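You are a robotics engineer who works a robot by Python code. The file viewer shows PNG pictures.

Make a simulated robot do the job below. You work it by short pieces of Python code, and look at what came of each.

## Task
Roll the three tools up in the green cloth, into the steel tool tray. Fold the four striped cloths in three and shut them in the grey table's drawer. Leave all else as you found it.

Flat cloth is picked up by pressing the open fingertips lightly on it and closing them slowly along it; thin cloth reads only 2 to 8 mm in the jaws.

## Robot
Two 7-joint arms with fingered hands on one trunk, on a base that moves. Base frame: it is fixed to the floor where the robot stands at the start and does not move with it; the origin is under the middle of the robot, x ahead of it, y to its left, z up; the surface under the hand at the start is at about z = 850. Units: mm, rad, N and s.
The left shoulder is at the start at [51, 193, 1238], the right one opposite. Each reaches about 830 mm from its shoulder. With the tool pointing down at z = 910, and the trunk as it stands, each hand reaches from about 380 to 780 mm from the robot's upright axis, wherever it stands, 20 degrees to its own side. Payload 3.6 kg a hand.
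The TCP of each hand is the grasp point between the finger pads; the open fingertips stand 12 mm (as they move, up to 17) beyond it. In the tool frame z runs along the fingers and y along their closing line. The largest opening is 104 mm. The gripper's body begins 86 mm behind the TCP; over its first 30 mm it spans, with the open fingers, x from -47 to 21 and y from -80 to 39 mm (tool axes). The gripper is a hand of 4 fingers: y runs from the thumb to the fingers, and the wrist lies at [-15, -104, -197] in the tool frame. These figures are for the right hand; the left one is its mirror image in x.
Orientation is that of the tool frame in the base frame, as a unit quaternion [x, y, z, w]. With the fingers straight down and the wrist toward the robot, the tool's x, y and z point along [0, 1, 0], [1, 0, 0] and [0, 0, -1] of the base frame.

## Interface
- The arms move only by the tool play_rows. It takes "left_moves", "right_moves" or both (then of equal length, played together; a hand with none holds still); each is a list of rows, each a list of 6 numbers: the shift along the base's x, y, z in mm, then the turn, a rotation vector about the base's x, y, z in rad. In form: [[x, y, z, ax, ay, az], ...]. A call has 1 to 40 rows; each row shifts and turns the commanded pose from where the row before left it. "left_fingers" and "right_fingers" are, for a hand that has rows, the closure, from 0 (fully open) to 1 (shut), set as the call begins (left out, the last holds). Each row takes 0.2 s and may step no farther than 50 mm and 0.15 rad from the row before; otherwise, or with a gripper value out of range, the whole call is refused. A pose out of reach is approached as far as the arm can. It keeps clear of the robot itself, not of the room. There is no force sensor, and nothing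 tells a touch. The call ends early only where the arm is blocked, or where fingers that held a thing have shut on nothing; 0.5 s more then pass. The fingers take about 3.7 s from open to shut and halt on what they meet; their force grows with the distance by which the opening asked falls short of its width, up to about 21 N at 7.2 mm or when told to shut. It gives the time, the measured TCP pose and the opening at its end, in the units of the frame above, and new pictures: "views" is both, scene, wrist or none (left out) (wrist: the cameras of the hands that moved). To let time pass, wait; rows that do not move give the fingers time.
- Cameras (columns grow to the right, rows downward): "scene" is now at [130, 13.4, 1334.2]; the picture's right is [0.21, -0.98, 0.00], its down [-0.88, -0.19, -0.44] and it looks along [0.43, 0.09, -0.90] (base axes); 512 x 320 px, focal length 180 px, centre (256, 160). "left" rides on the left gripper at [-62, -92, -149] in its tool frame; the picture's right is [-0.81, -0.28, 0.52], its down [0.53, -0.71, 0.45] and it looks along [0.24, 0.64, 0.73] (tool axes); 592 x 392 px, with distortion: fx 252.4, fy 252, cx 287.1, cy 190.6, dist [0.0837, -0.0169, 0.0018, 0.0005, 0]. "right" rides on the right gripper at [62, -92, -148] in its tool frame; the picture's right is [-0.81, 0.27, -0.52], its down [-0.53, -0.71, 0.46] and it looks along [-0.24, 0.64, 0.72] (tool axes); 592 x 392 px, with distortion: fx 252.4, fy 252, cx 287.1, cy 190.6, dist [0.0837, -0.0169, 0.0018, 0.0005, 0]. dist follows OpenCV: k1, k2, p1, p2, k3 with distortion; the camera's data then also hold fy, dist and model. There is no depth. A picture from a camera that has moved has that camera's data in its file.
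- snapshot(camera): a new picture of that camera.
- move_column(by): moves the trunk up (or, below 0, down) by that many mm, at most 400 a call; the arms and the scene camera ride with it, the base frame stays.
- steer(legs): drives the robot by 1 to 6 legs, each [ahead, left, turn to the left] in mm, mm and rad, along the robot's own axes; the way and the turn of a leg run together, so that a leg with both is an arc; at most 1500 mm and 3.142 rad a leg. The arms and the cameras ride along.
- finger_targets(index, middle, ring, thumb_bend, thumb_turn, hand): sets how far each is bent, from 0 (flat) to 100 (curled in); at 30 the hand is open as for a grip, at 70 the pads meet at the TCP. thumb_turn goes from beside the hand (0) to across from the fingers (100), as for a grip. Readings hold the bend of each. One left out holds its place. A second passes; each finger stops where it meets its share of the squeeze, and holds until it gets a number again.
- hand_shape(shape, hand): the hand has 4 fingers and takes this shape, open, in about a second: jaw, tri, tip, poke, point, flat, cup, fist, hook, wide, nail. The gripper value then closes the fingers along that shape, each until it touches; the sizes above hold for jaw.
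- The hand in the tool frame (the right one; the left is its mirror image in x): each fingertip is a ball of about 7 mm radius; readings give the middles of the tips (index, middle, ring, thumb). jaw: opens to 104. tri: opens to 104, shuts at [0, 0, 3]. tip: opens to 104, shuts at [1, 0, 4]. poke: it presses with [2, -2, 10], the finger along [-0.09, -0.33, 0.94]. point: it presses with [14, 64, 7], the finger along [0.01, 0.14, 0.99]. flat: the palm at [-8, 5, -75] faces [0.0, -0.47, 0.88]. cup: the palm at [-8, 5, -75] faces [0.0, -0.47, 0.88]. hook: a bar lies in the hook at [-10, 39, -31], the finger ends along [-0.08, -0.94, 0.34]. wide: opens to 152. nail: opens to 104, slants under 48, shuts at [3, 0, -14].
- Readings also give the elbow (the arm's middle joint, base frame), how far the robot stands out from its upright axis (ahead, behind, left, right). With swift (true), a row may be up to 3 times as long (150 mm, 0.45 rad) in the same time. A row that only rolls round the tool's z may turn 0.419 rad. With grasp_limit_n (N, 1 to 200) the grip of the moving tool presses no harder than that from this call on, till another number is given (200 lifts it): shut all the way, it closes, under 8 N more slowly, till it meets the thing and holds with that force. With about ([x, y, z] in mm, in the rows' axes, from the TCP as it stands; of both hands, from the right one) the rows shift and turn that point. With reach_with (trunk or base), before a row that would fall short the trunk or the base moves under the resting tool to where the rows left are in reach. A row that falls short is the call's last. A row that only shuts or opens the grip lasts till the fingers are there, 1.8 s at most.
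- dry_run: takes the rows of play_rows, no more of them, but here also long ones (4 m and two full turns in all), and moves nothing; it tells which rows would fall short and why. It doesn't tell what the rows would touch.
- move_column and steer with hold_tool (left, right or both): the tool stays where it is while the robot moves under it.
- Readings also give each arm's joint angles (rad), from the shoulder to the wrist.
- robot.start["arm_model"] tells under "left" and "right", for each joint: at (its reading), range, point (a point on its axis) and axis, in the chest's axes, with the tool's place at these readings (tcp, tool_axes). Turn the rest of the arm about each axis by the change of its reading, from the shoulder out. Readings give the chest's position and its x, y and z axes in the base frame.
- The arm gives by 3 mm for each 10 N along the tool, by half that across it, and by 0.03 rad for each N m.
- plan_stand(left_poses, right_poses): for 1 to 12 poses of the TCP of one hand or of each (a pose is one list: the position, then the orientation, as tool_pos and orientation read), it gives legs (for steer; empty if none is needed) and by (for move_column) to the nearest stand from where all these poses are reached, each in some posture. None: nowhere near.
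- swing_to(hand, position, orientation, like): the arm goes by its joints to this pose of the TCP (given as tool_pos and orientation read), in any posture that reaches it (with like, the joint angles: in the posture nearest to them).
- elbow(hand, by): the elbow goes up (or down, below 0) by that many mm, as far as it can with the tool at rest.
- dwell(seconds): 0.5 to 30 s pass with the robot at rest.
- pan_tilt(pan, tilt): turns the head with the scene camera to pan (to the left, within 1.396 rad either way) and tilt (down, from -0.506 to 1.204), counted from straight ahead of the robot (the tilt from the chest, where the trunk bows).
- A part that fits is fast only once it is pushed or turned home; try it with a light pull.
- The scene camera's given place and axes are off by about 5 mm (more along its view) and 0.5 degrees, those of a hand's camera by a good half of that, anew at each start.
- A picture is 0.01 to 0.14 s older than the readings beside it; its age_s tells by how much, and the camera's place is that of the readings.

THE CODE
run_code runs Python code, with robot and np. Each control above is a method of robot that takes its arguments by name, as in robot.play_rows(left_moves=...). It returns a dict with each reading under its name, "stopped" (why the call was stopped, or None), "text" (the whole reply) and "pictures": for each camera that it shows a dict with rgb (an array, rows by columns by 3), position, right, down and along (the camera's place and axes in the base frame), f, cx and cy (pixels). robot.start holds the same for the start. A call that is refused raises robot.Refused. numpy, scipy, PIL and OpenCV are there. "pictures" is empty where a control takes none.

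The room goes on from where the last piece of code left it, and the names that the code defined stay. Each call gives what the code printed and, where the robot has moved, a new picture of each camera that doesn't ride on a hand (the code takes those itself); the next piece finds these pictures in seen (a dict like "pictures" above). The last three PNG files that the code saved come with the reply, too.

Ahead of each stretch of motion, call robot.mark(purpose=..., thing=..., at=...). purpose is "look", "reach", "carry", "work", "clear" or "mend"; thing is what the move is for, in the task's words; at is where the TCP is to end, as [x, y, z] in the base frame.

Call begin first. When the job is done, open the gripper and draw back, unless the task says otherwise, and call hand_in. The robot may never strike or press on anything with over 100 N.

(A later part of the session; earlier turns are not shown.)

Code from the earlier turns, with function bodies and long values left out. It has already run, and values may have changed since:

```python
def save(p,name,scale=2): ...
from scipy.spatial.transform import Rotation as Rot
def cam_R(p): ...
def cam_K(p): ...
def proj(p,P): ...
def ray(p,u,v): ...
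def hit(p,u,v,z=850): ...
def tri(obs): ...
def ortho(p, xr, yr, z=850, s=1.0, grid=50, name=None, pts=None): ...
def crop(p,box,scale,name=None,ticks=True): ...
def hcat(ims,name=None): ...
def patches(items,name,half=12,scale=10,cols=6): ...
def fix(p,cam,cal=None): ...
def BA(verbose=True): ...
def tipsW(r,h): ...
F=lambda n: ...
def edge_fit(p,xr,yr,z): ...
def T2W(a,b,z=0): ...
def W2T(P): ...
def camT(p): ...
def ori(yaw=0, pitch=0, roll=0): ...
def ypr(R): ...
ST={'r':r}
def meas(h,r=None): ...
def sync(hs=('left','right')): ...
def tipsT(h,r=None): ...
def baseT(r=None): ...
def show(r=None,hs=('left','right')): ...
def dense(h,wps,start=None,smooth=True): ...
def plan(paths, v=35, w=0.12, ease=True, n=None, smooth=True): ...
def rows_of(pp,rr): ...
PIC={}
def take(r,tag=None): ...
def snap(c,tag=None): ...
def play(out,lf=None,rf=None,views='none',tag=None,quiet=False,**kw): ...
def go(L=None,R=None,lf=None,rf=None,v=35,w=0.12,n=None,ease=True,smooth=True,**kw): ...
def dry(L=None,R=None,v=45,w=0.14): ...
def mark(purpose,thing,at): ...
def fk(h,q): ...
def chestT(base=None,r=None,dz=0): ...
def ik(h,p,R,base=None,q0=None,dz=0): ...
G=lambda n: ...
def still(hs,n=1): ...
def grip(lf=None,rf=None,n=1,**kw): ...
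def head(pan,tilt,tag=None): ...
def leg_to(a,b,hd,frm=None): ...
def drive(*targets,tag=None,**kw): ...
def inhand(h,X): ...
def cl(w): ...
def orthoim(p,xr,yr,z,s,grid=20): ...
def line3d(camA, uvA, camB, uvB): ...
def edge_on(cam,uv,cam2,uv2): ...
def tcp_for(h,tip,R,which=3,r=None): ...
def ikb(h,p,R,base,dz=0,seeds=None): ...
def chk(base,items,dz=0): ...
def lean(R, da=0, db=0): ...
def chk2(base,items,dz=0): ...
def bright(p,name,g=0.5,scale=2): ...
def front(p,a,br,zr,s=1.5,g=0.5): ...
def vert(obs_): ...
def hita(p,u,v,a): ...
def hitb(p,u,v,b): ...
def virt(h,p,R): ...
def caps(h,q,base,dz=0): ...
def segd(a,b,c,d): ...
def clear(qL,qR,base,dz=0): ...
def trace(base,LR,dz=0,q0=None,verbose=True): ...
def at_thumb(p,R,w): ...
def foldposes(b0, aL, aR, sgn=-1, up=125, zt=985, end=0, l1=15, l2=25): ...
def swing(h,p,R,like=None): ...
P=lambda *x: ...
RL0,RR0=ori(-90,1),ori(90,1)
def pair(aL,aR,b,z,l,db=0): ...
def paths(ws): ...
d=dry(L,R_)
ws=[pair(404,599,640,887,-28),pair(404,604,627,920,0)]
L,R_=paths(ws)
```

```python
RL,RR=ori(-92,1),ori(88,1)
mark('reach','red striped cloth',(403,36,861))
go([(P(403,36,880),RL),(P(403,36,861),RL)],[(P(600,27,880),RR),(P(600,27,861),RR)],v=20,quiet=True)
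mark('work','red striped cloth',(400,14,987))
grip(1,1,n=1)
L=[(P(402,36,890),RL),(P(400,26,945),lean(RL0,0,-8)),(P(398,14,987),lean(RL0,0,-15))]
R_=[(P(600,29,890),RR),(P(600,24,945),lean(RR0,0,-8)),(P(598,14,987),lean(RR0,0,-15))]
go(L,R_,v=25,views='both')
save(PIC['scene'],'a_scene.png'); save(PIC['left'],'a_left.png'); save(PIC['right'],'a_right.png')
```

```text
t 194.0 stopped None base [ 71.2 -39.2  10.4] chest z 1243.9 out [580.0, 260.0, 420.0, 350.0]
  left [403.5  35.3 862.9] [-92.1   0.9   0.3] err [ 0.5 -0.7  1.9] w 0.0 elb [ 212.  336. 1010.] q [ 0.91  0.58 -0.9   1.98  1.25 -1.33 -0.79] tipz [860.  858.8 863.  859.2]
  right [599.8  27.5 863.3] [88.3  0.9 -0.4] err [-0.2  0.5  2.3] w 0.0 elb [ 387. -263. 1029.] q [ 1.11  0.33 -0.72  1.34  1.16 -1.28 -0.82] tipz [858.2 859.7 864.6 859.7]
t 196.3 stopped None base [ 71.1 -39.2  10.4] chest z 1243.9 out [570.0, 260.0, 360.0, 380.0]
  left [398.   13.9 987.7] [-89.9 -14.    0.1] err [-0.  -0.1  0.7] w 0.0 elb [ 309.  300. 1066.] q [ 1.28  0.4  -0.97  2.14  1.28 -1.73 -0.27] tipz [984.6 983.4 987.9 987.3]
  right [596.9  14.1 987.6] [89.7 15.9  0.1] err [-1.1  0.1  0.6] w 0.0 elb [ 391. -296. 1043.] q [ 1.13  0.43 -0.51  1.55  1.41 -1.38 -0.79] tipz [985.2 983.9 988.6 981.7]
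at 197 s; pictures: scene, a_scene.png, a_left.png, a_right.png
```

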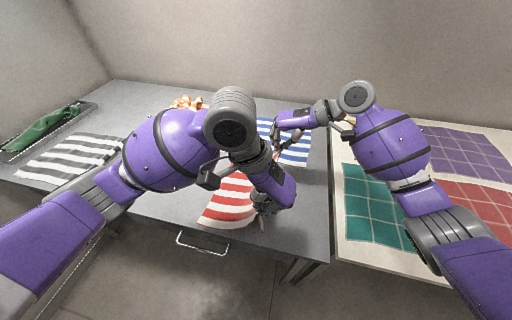

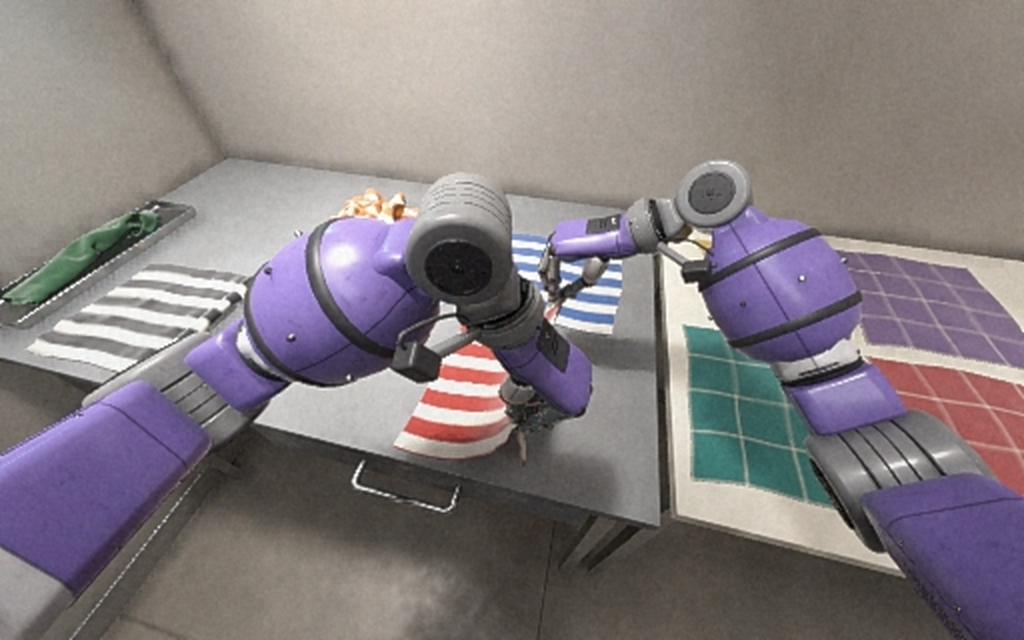

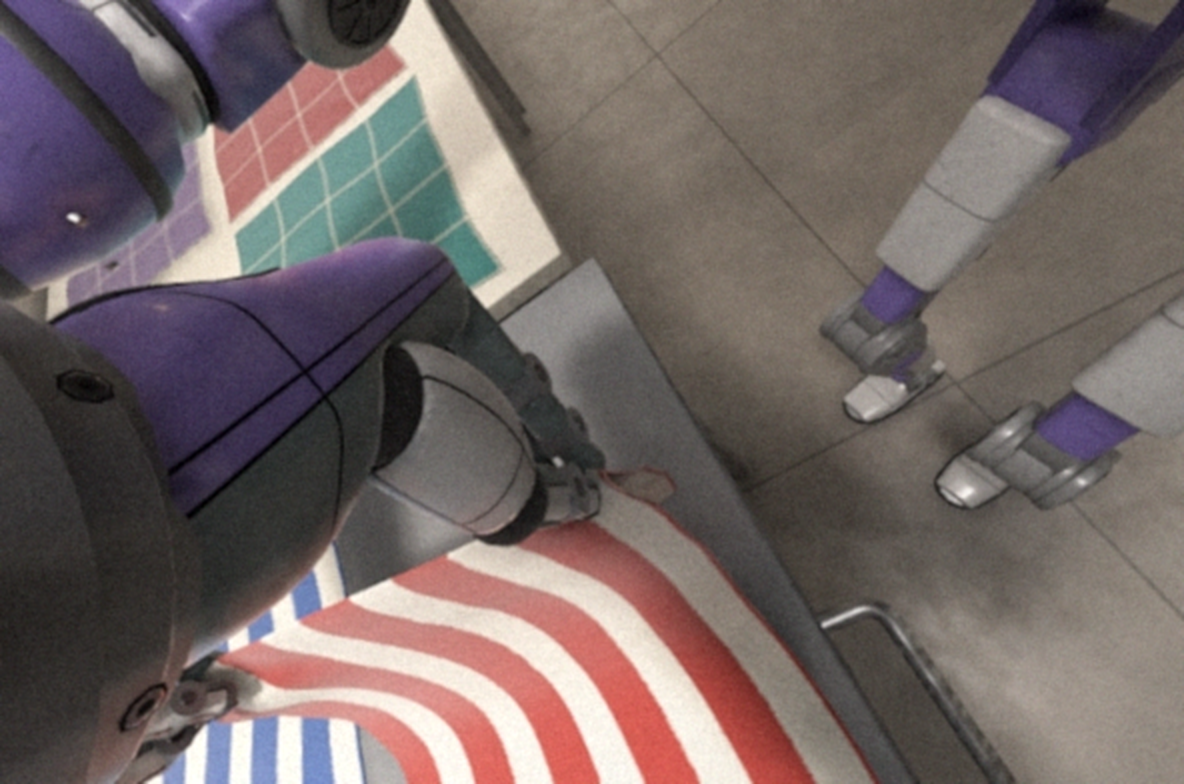

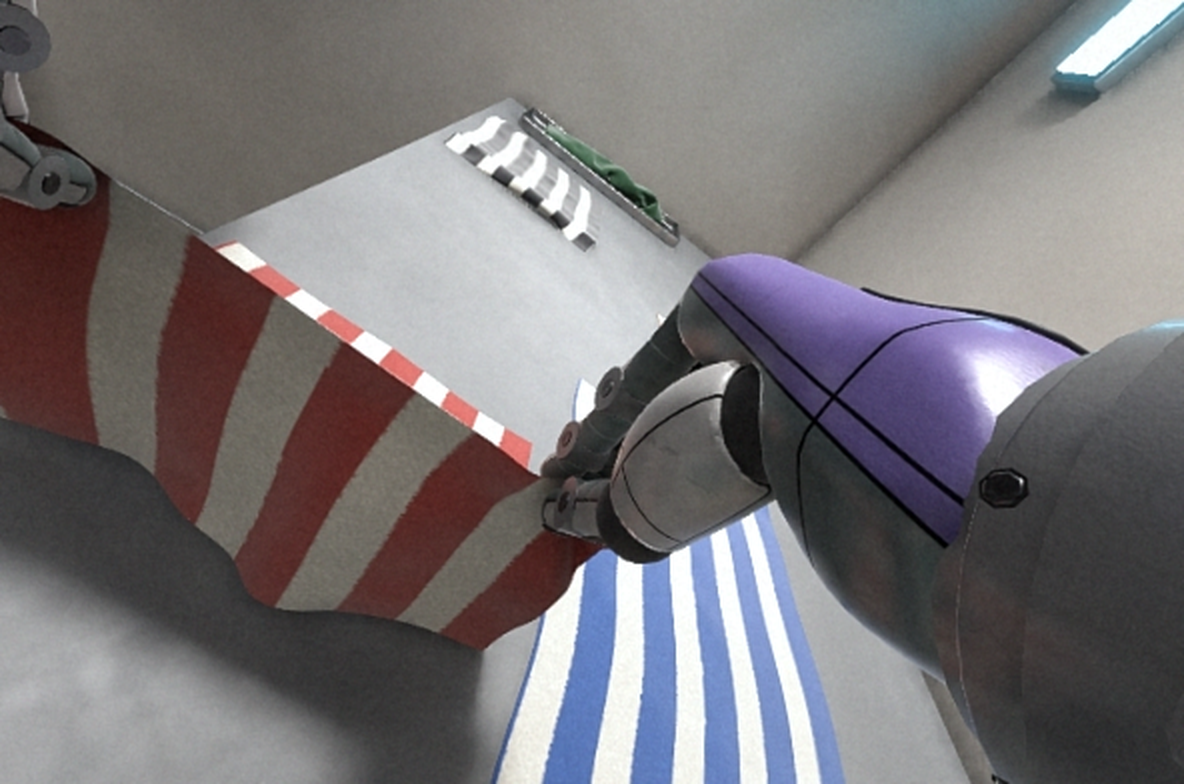

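```python
print(tri([(PIC['left'],337,243),(PIC['scene'],262,231)]))
for u,v in [(241,324),(140,304),(65,227),(0,208)]:
    print([hit(PIC['right'],u,v,z).round(0) for z in (852,862)])
ws=[pair(398,598,-4,986,-16),pair(398,598,-26,974,-18),pair(398,598,-72,924,-24),pair(398,598,-104,885,-29),pair(398,598,-118,868,-30)]
L,R_=paths(ws)
d=dry(L,R_)
assert 'every row is in reach' in d['text']
mark('work','red striped cloth',(398,-118,868))
go(L,R_,v=22)
mark('clear','red striped cloth',(400,-140,925))
grip(cl(22),cl(22),n=1,views='both',quiet=True)
save(PIC['left'],'a_left.png'); save(PIC['right'],'a_right.png')
```

```text
(array([391.61 ,  10.762, 868.355]), [1.8707058408792892, 0.8076129895223535])
[array([631.,  18., 852.]), array([627.,  13., 862.])]
[array([535.,  -2., 852.]), array([535.,  -6., 862.])]
[array([446.,  32., 852.]), array([449.,  27., 862.])]
[array([404.,  25., 852.]), array([409.,  19., 862.])]
every row is in reach
left fingertips at the last pose, as now bent (base frame): [[374.0, -166.0, 864.0], [391.0, -168.0, 864.0], [408.0, -170.0, 868.0], [382.0, -159.0, 870.0]]
right fingertips at the last pose, as now bent (base frame): [[571.0, -190.0, 866.0], [585.0, -192.0, 865.0], [606.0, -197.0, 868.0], [576.0, -201.0, 860.0]]
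t 200.7 stopped None base [ 71.1 -39.2  10.4] chest z 1243.9 out [550.0, 260.0, 260.0, 440.0]
  left [ 398.7 -117.3  868.3] [-90.  -29.2   0.1] err [0.7 0.7 0.3] w 0.0 elb [ 356.  161. 1077.] q [ 1.4  -0.06 -1.52  1.63  1.04 -1.54 -0.11] tipz [864.4 863.1 868.5 870.2]
  right [ 596.9 -117.8  868.7] [89.8 31.2  0.2] err [-1.1  0.2  0.7] w 0.0 elb [ 326. -345. 1005.] q [ 0.82  0.54 -0.24  1.2   1.76 -1.4  -1.49] tipz [865.9 865.2 869.7 859.8]
at 202 s; pictures: scene, a_left.png, a_right.png
```

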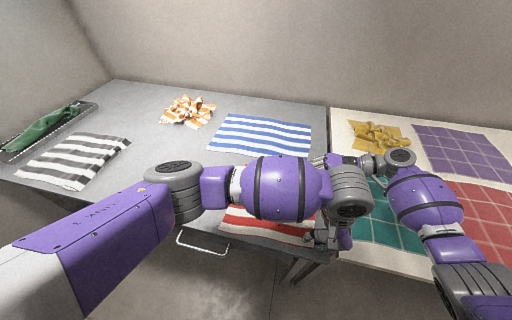

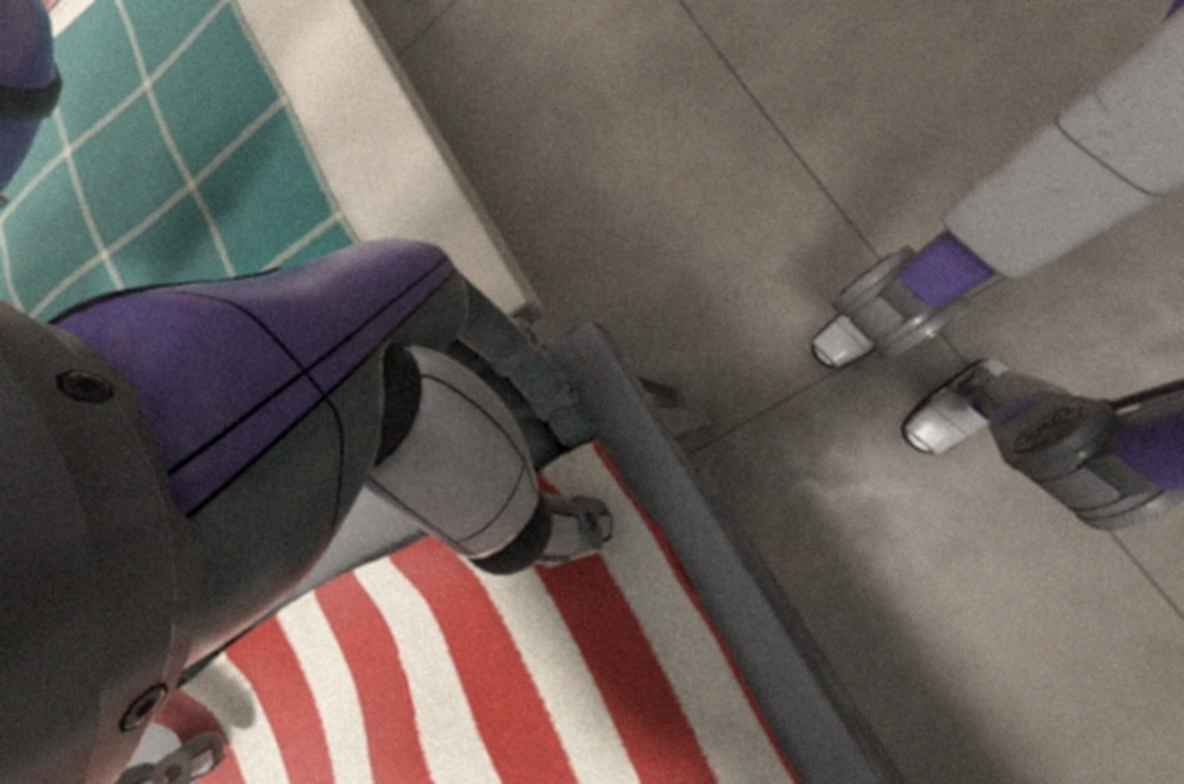

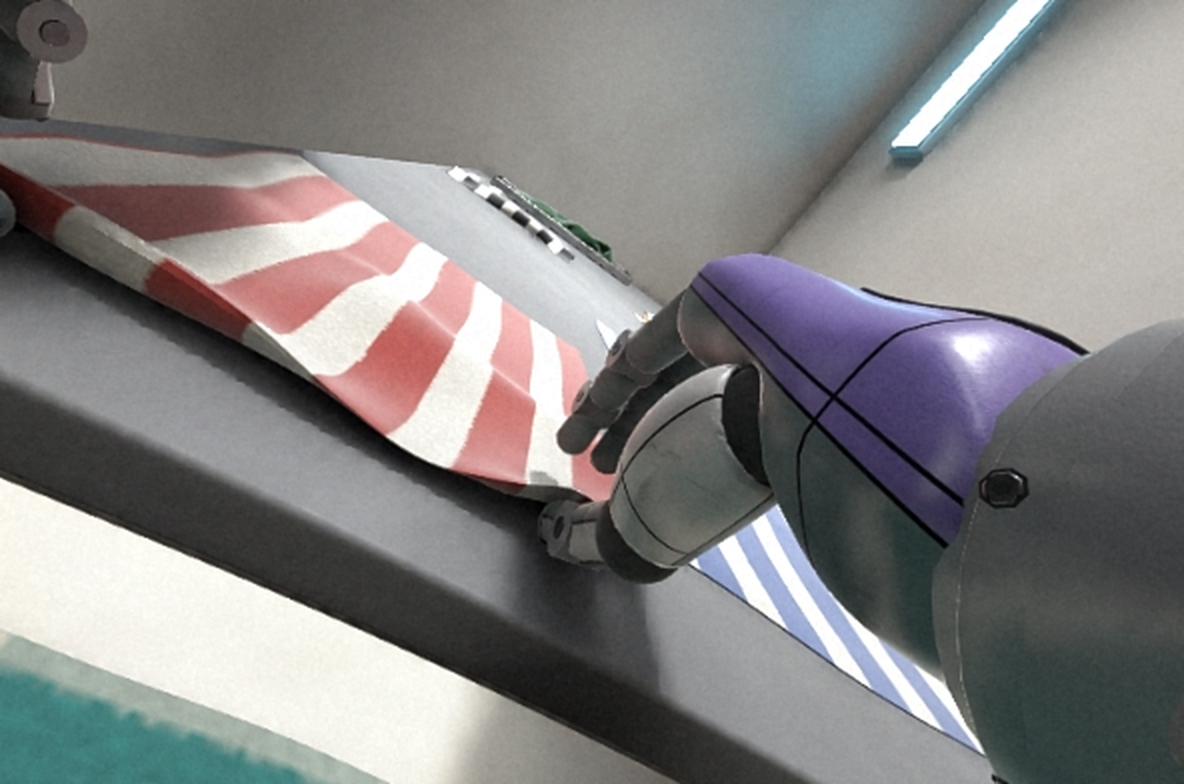

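```python
ws=[pair(398,598,-134,888,-28),pair(402,602,-135,935,-5)]
L,R_=paths(ws)
mark('clear','red striped cloth',(402,-135,935))
go(L,R_,lf=cl(46),rf=cl(46),v=25,views='both')
hcat([orthoim(PIC[c],(350,660),(-180,180),853,1.5,20) for c in ['scene','right']],'o1.png');
save(PIC['right'],'a_right.png');save(PIC['left'],'a_left.png')
```

```text
t 203.8 stopped None base [ 71.1 -39.2  10.4] chest z 1244.0 out [550.0, 260.0, 280.0, 450.0]
  left [ 402.  -134.2  934.7] [-90.1  -3.8   0.2] err [ 0.   0.8 -0.3] w 47.5 elb [ 346.  230. 1076.] q [ 1.38  0.17 -1.34  1.89  1.16 -1.27 -0.17] tipz [928.4 928.8 932.4 934.1]
  right [ 601.6 -135.5  934.7] [89.7  6.   0.1] err [-0.4 -0.5 -0.3] w 47.2 elb [ 358. -371. 1051.] q [ 1.01  0.67 -0.42  1.52  1.48 -1.49 -1.  ] tipz [933.5 932.8 937.7 929.3]
at 204 s; pictures: scene, o1.png, a_right.png, a_left.png
```

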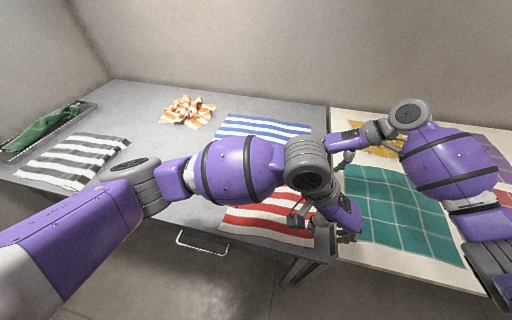

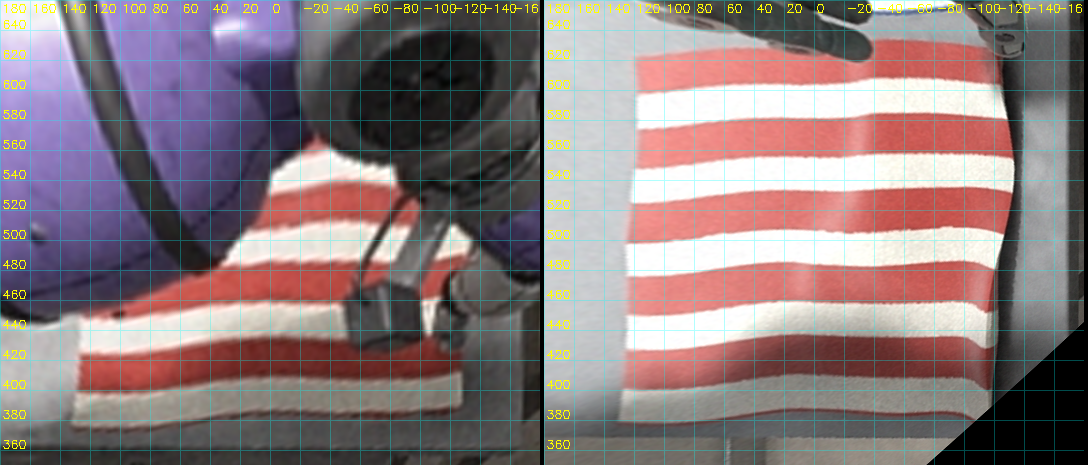

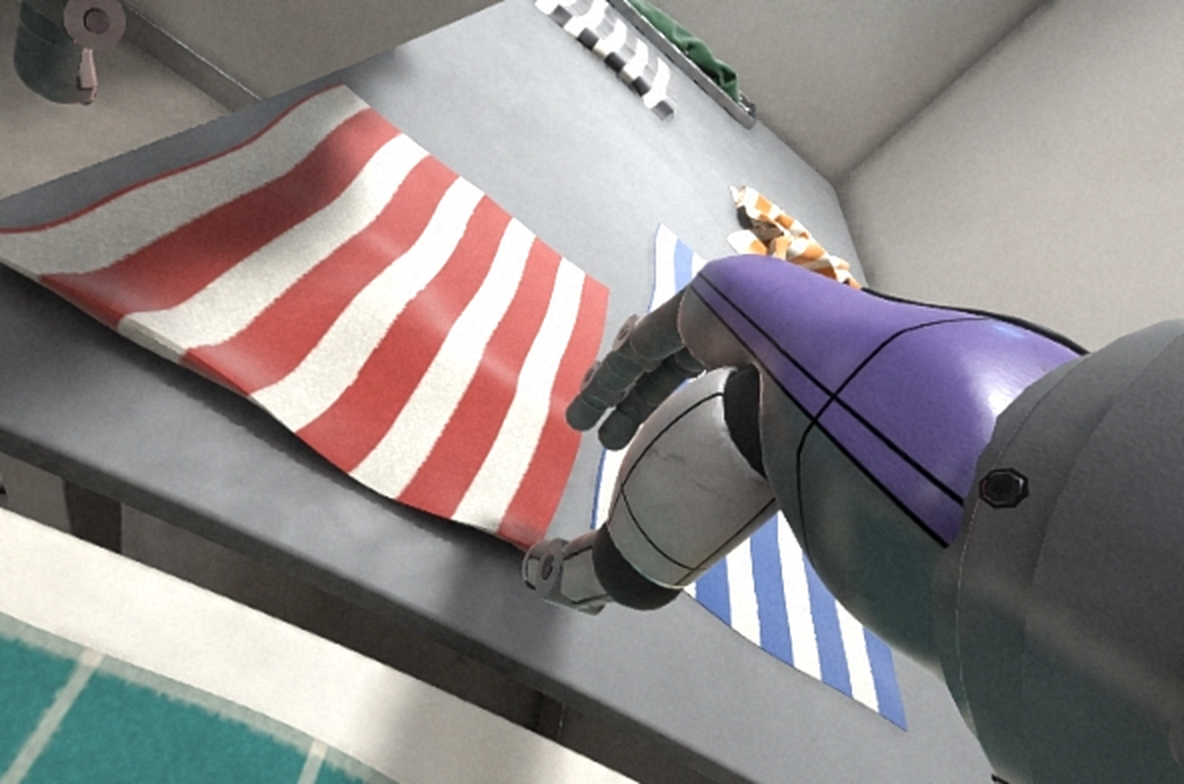

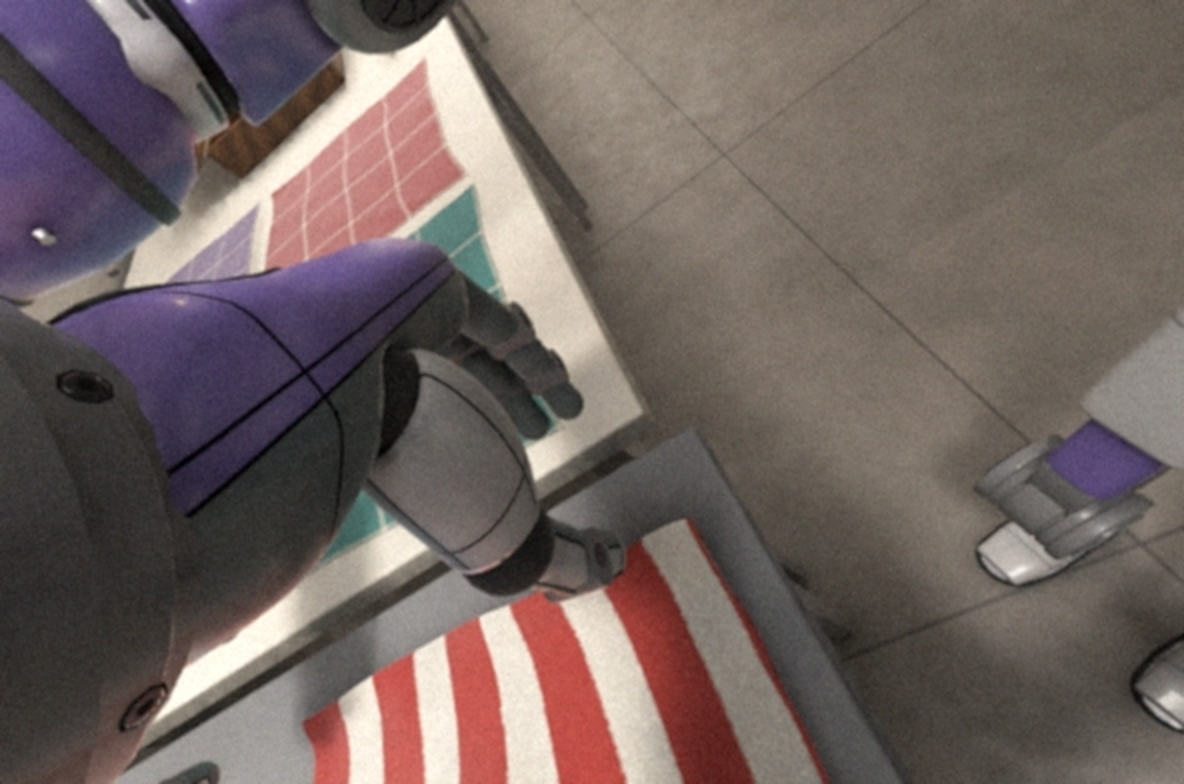

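```python
def rel(p,R,bfrom,bto):
    # pose given for base bfrom -> same body-relative pose for base bto
    Rz=Rot.from_euler('z',bto[2]-bfrom[2],degrees=True)
    return Rz.apply(np.array(p,float)-[bfrom[0],bfrom[1],0])+[bto[0],bto[1],0],Rz*R
B1=(205,475,0);B0=baseT()
Lt=rel((715,575,950),ori(-15,5),B1,B0);Rt=rel((715,375,950),ori(15,5),B1,B0)
L=[(P(455,30,950),ori(-55,2)),Lt];R_=[(P(600,-100,945),ori(62,5)),Rt]
out=plan({'left':L,'right':R_},35,0.14,True,None,True)
print(Lt[0],Rt[0],len(out['left'][0]))
q0={h:np.array(ST['r'][h+'_joint angles']) for h in('left','right')}
trace(None,[((out['left'][0][i],out['left'][1][i]),(out['right'][0][i],out['right'][1][i])) for i in range(0,len(out['left'][0]),2)],q0=q0)
d=dry(L,R_)
```

```text
[554.759 150.927 950.   ] [590.761 -45.806 950.   ] 15
  l e0 q[ 1.2  0.1 -1.2  1.9  1.1 -1.4 -0.2] r e0 q[ 1.   0.6 -0.3  1.5  1.4 -1.5 -1. ] hands 91 palm/bulb body 117 Lcam table 121 Lpalm maxb 265
  l e0 q[ 1.1  0.2 -1.1  2.   1.  -1.5 -0.2] r e0 q[ 0.9  0.6 -0.3  1.6  1.3 -1.5 -0.9] hands 111 palm/cam body 115 Lcam table 119 Lupper maxb 291
  l e0 q[ 1.   0.4 -0.9  2.1  1.  -1.5 -0.1] r e0 q[ 0.9  0.6 -0.3  1.7  1.2 -1.4 -0.7] hands 111 palm/palm body 123 Lcam table 109 Lupper maxb 336
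  l e0 q[ 0.9  0.5 -0.8  2.2  0.9 -1.4 -0.1] r e0 q[ 0.9  0.6 -0.3  1.8  1.1 -1.4 -0.4] hands 119 palm/palm body 140 Lcam table 106 Lupper maxb 367
  l e0 q[ 0.9  0.5 -0.7  2.2  0.8 -1.4  0.1] r e0 q[ 0.9  0.6 -0.4  1.9  0.9 -1.4 -0.2] hands 129 palm/palm body 158 Lcam table 105 Lupper maxb 381
  l e0 q[ 0.9  0.5 -0.6  2.2  0.7 -1.4  0.2] r e0 q[ 0.8  0.5 -0.4  2.   0.7 -1.4  0.1] hands 139 palm/palm body 182 Lcam table 102 Lupper maxb 383
  l e0 q[ 0.9  0.5 -0.6  2.1  0.5 -1.5  0.4] r e0 q[ 0.8  0.5 -0.5  2.   0.5 -1.5  0.3] hands 121 cam/cam body 194 Lbulb table 95 Rupper maxb 373
  l e0 q[ 0.9  0.5 -0.5  2.   0.4 -1.5  0.5] r e0 q[ 0.9  0.4 -0.5  2.   0.4 -1.5  0.4] hands 90 cam/cam body 195 Rbulb table 91 Rupper maxb 363
every row is in reach
left fingertips at the last pose, as now bent (base frame): [[599.0, 67.0, 948.0], [602.0, 83.0, 948.0], [605.0, 99.0, 952.0], [539.0, 85.0, 944.0]]
right fingertips at the last pose, as now bent (base frame): [[607.0, -106.0, 948.0], [613.0, -122.0, 948.0], [618.0, -138.0, 952.0], [550.0, -131.0, 944.0]]
at 204 s; pictures: scene
```

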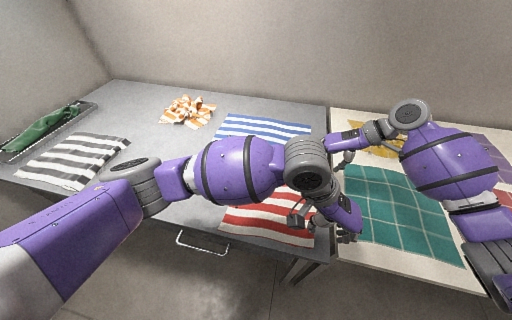

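```python
mark('reach','orange striped cloth',(715,575,950))
go(L,R_,w=0.14,quiet=True)
drive(B1)
snap('left');snap('right')
crop(PIC['scene'],(176,60,336,200),6,'c1.png')
save(PIC['right'],'a_right.png');save(PIC['left'],'a_left.png')
```

```text
t 211.8 stopped None base [213.9 474.5  -0.2] chest z 1244.0 out [580.0, 260.0, 460.0, 380.0]
  left [722.3 573.3 949.5] [-15.6   5.    0. ] err [0. 0. 0.] w 47.5 elb [ 453.  856. 1075.] q [ 1.17  0.73 -0.96  2.05  0.56 -1.32  0.8 ] tipz [948.  948.3 951.9 944.1]
  right [721.1 373.  949.9] [14.5  4.9  0. ] err [0. 0. 0.] w 47.2 elb [419. 160. 995.] q [ 0.86  0.44 -0.53  2.05  0.39 -1.51  0.45] tipz [948.1 947.4 952.4 945.1]
at 212 s; pictures: scene, c1.png, a_right.png, a_left.png
```

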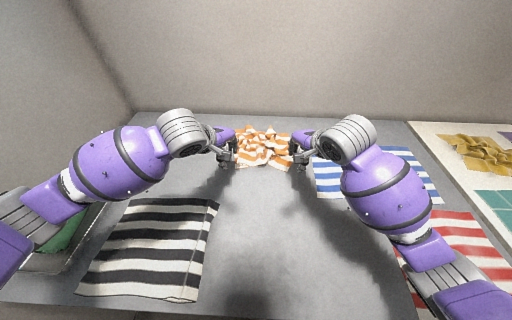

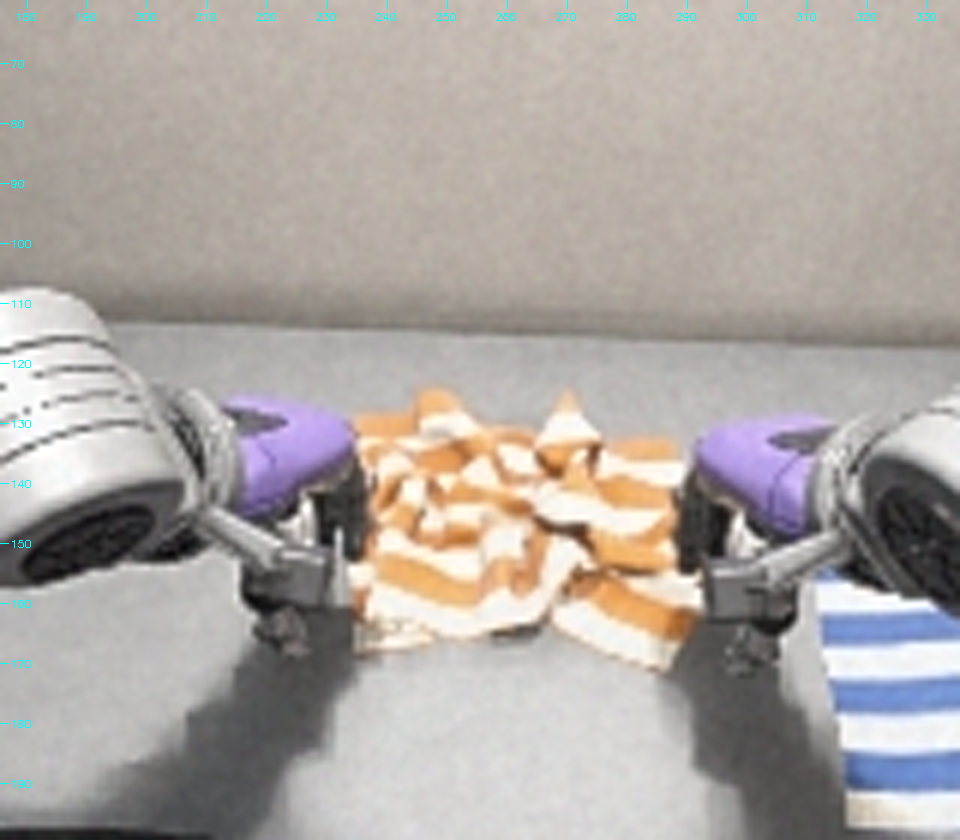

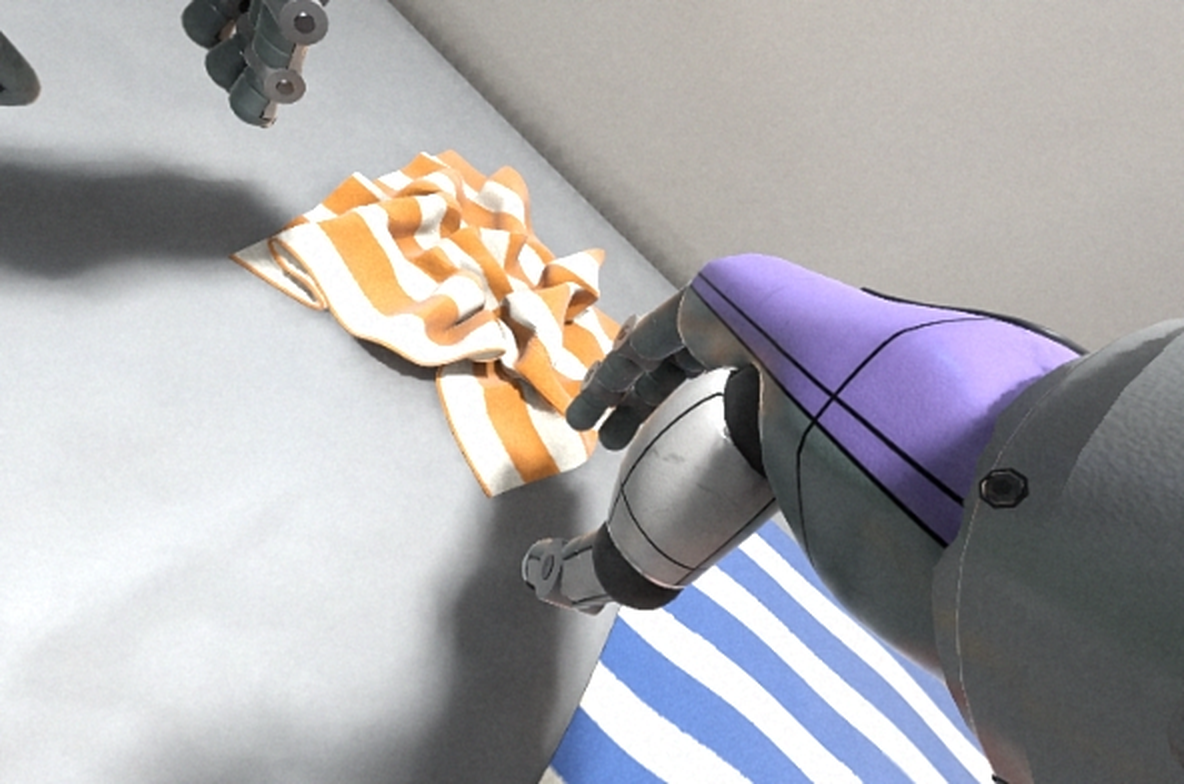

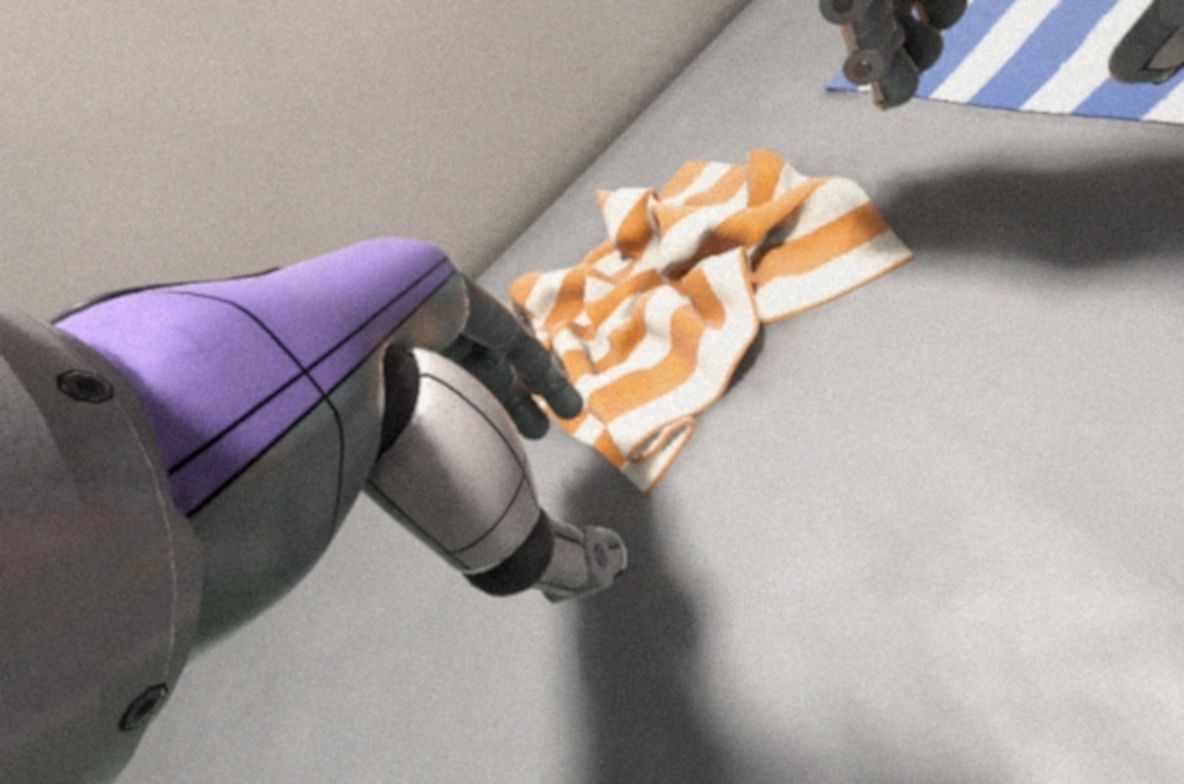

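```python
hcat([orthoim(PIC[c],(740,900),(330,620),852,2.3,20) for c in ['left','right']],'o1.png');
crop(PIC['left'],(255,165,385,255),8,'c1.png');crop(PIC['right'],(105,75,235,185),8,'c2.png')
print(tri([(PIC['left'],324,246),(PIC['right'],115,129)]),tri([(PIC['left'],456,128.5),(PIC['right'],245,248)]))
```

```text
(array([758.243, 565.836, 849.699]), [0.9096383986256783, 0.9917809667200859]) (array([756.877, 383.384, 847.276]), [0.8608376560705574, 0.8089117377766887])
at 212 s; pictures: o1.png, c1.png, c2.png
```

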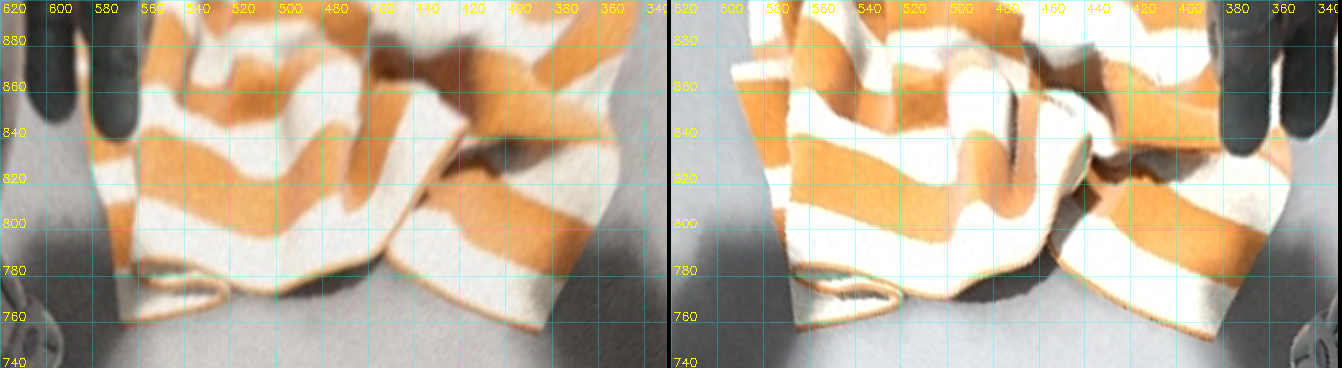

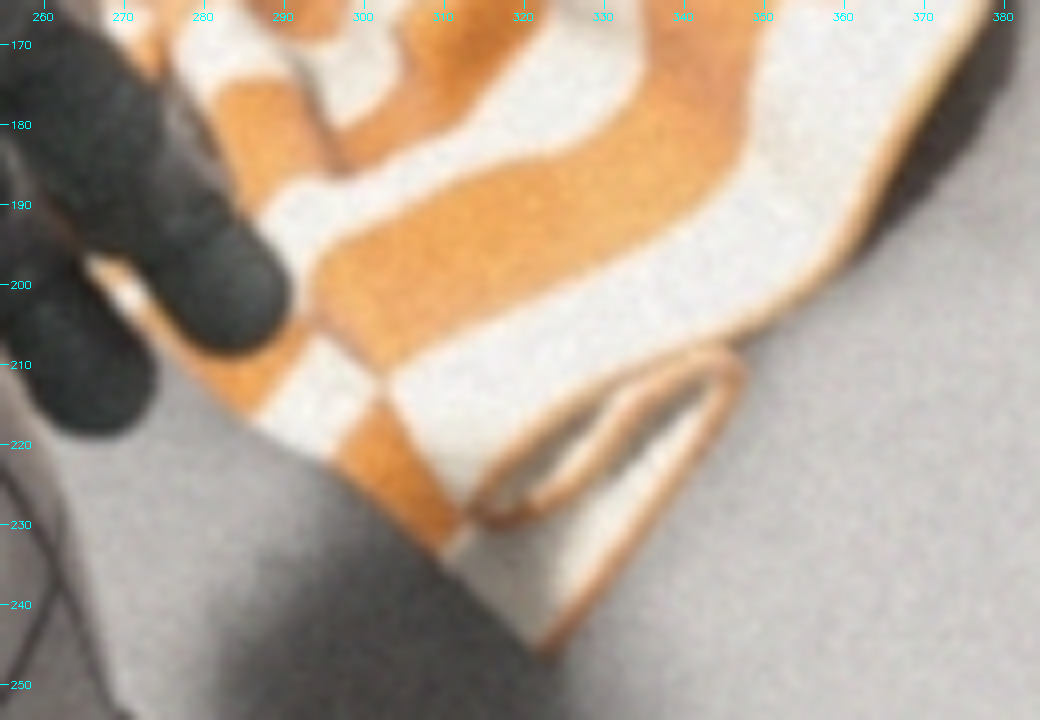

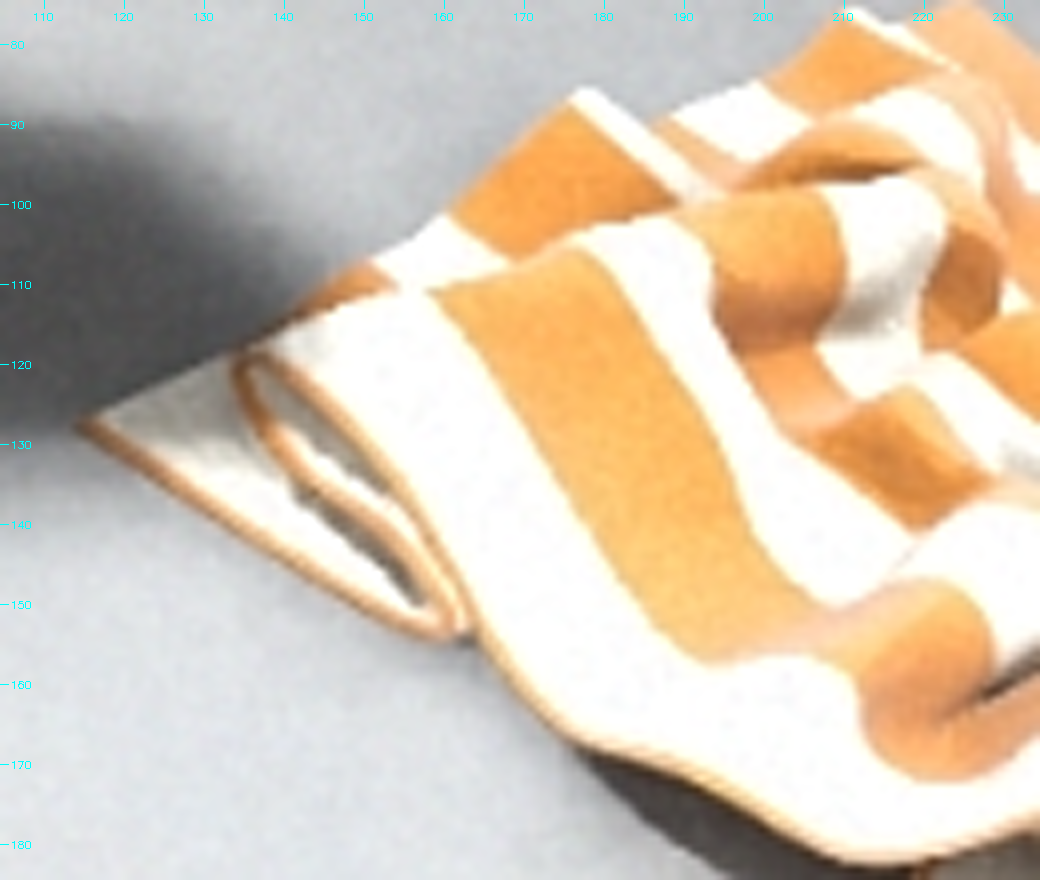

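```python
crop(PIC['left'],(360,65,470,170),9,'c1.png');crop(PIC['right'],(205,150,315,255),9,'c2.png')
```

```text
at 212 s; pictures: c1.png, c2.png
```

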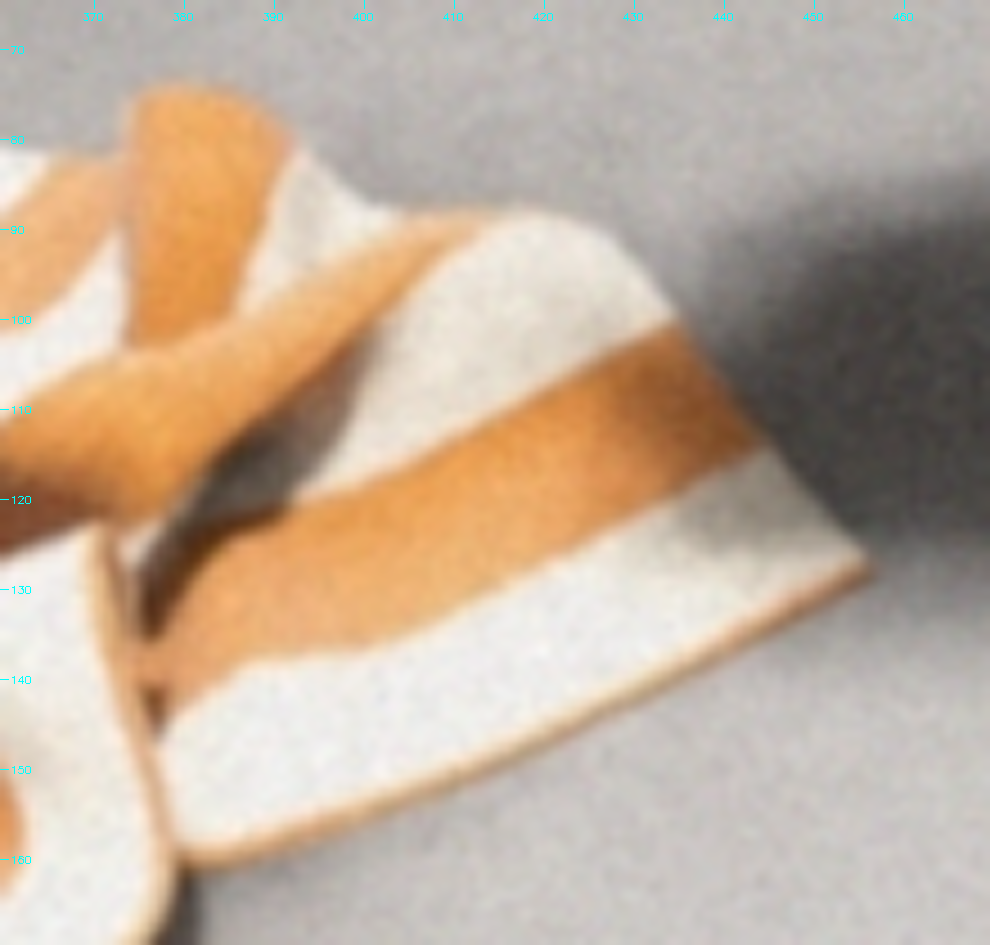

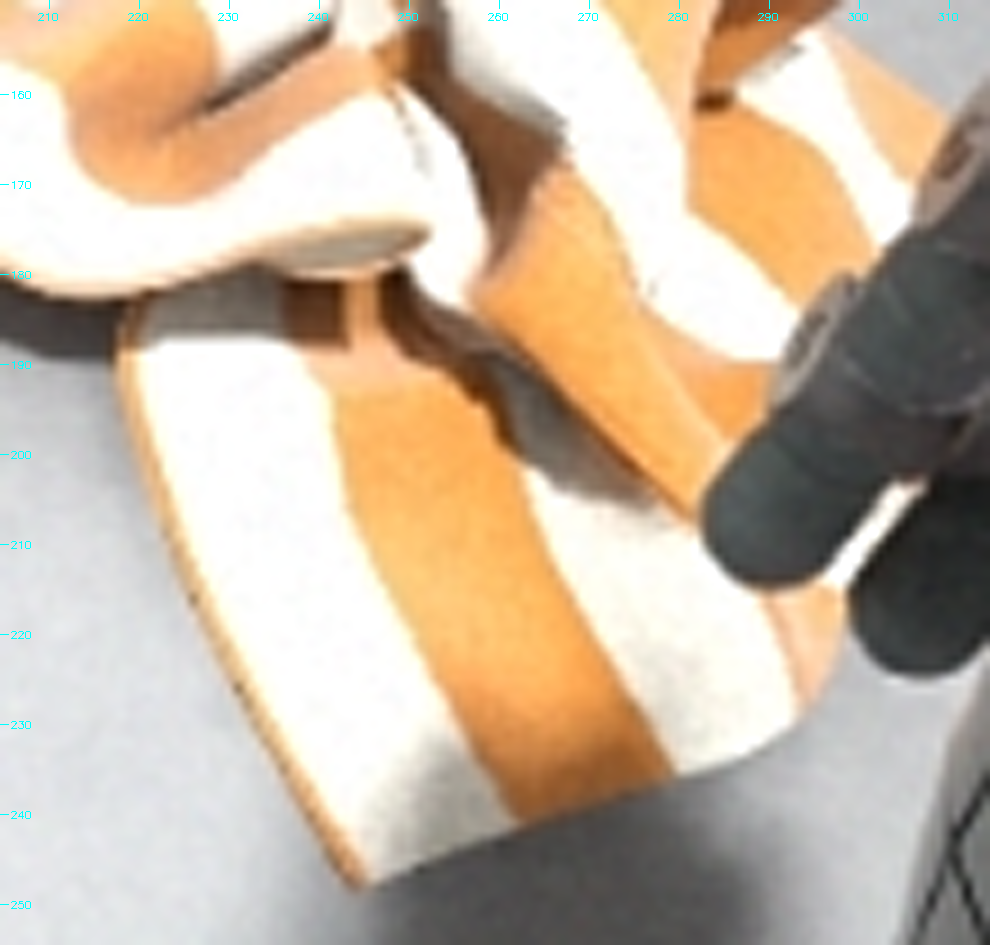

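```python
for l,r in [((414,89),(293,228)),((402,102),(277,206)),((435,100),(280,235)),((445,113),(262,241))]:
    print(tri([(PIC['left'],*l),(PIC['right'],*r)])[0].round(1))
for l,r in [((313,228),(135,120)),((347,211),(161,153)),((322,229),(140,133))]:
    print('Z',tri([(PIC['left'],*l),(PIC['right'],*r)]))
RLo=ori(3,28);RRo=ori(-22,1)
Lp=at_thumb((765,559,857.3),RLo,47);Rp=at_thumb((768,396,857.3),RRo,43)
print(Lp[0],Rp[0])
Lp2=at_thumb((757,690,857.3),RLo,47);Rp2=(P(785,343,885),ori(-5,8))
q0={h:np.array(ST['r'][h+'_joint angles']) for h in('left','right')}
trace(None,[(Lp,Rp),(Lp2,Rp2)],q0=q0)
d=dry([Lp,Lp2],[Rp,Rp2])
```

```text
[837.  349.5 843.9]
[816.3 387.4 869. ]
[801.2 360.1 850.3]
[776.2 373.7 852. ]
Z (array([775.953, 561.257, 861.117]), [1.7167321918104075, 1.8313810195857878])
Z (array([771.433, 521.014, 850.848]), [0.18000844368106572, 0.16556000736989618])
Z (array([779.351, 555.502, 844.557]), [1.3568410502138355, 1.4434947562992237])
[790.892 560.357 874.144] [794.655 385.231 860.502]
  l e0 q[ 0.8  0.4 -0.9  1.8 -0.4 -1.1  1.1] r e0 q[ 1.   0.1 -0.6  1.5 -0.1 -1.5  1. ] hands 42 wrist/cam body 186 Rfore table 48 Rpalm maxb 828
  l e0 q[ 0.6  0.7 -0.5  1.8 -0.2 -0.8  1. ] r e0 q[ 0.9  0.4 -0.6  1.7  0.1 -1.3  0.7] hands 174 cam/cam body 213 Rfore table 57 Lpalm maxb 896
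every row is in reach
left fingertips at the last pose, as now bent (base frame): [[893.0, 577.0, 886.0], [894.0, 594.0, 886.0], [894.0, 610.0, 889.0], [838.0, 587.0, 857.0]]
right fingertips at the last pose, as now bent (base frame): [[853.0, 239.0, 885.0], [850.0, 222.0, 885.0], [846.0, 205.0, 889.0], [791.0, 246.0, 878.0]]
at 212 s; pictures: scene
```

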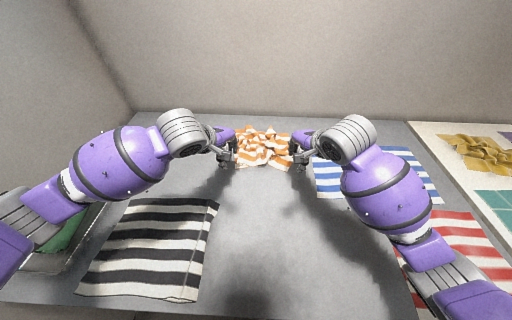

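```python
Lp=at_thumb((766,559,857.3),RLo,47);Rp=at_thumb((767.5,395,857.6),RRo,43)
off=lambda p,*d:(p[0]+np.array(d,float),p[1])
L=[off(Lp,-22,3,35),off(Lp,-14,1,8),off(Lp,-2,0,4),Lp]
R_=[off(Rp,-24,6,35),off(Rp,-16,6,8),off(Rp,-2,1,5),Rp]
mark('reach','orange striped cloth',Rp[0])
go(L,R_,rf=cl(43),v=20,w=0.1,views='both')
save(PIC['right'],'a_right.png');save(PIC['left'],'a_left.png')
```

```text
t 214.5 stopped None base [213.7 474.2  -0.2] chest z 1244.1 out [640.0, 260.0, 400.0, 300.0]
  left [791.2 559.5 876. ] [ 3.3 28.  -0.2] err [-0.7 -0.9  1.9] w 47.2 elb [ 432.  796. 1006.] q [ 0.95  0.51 -1.04  1.76 -0.31 -1.13  1.28] tipz [887.1 887.  890.3 860.2]
  right [793.7 383.2 862.4] [-21.8   0.9   0.1] err [-0.5 -1.   1.6] w 43.9 elb [458. 246. 996.] q [ 0.98  0.17 -0.67  1.49 -0.05 -1.52  0.98] tipz [858.8 858.7 862.7 858.5]
at 214 s; pictures: scene, a_right.png, a_left.png
```

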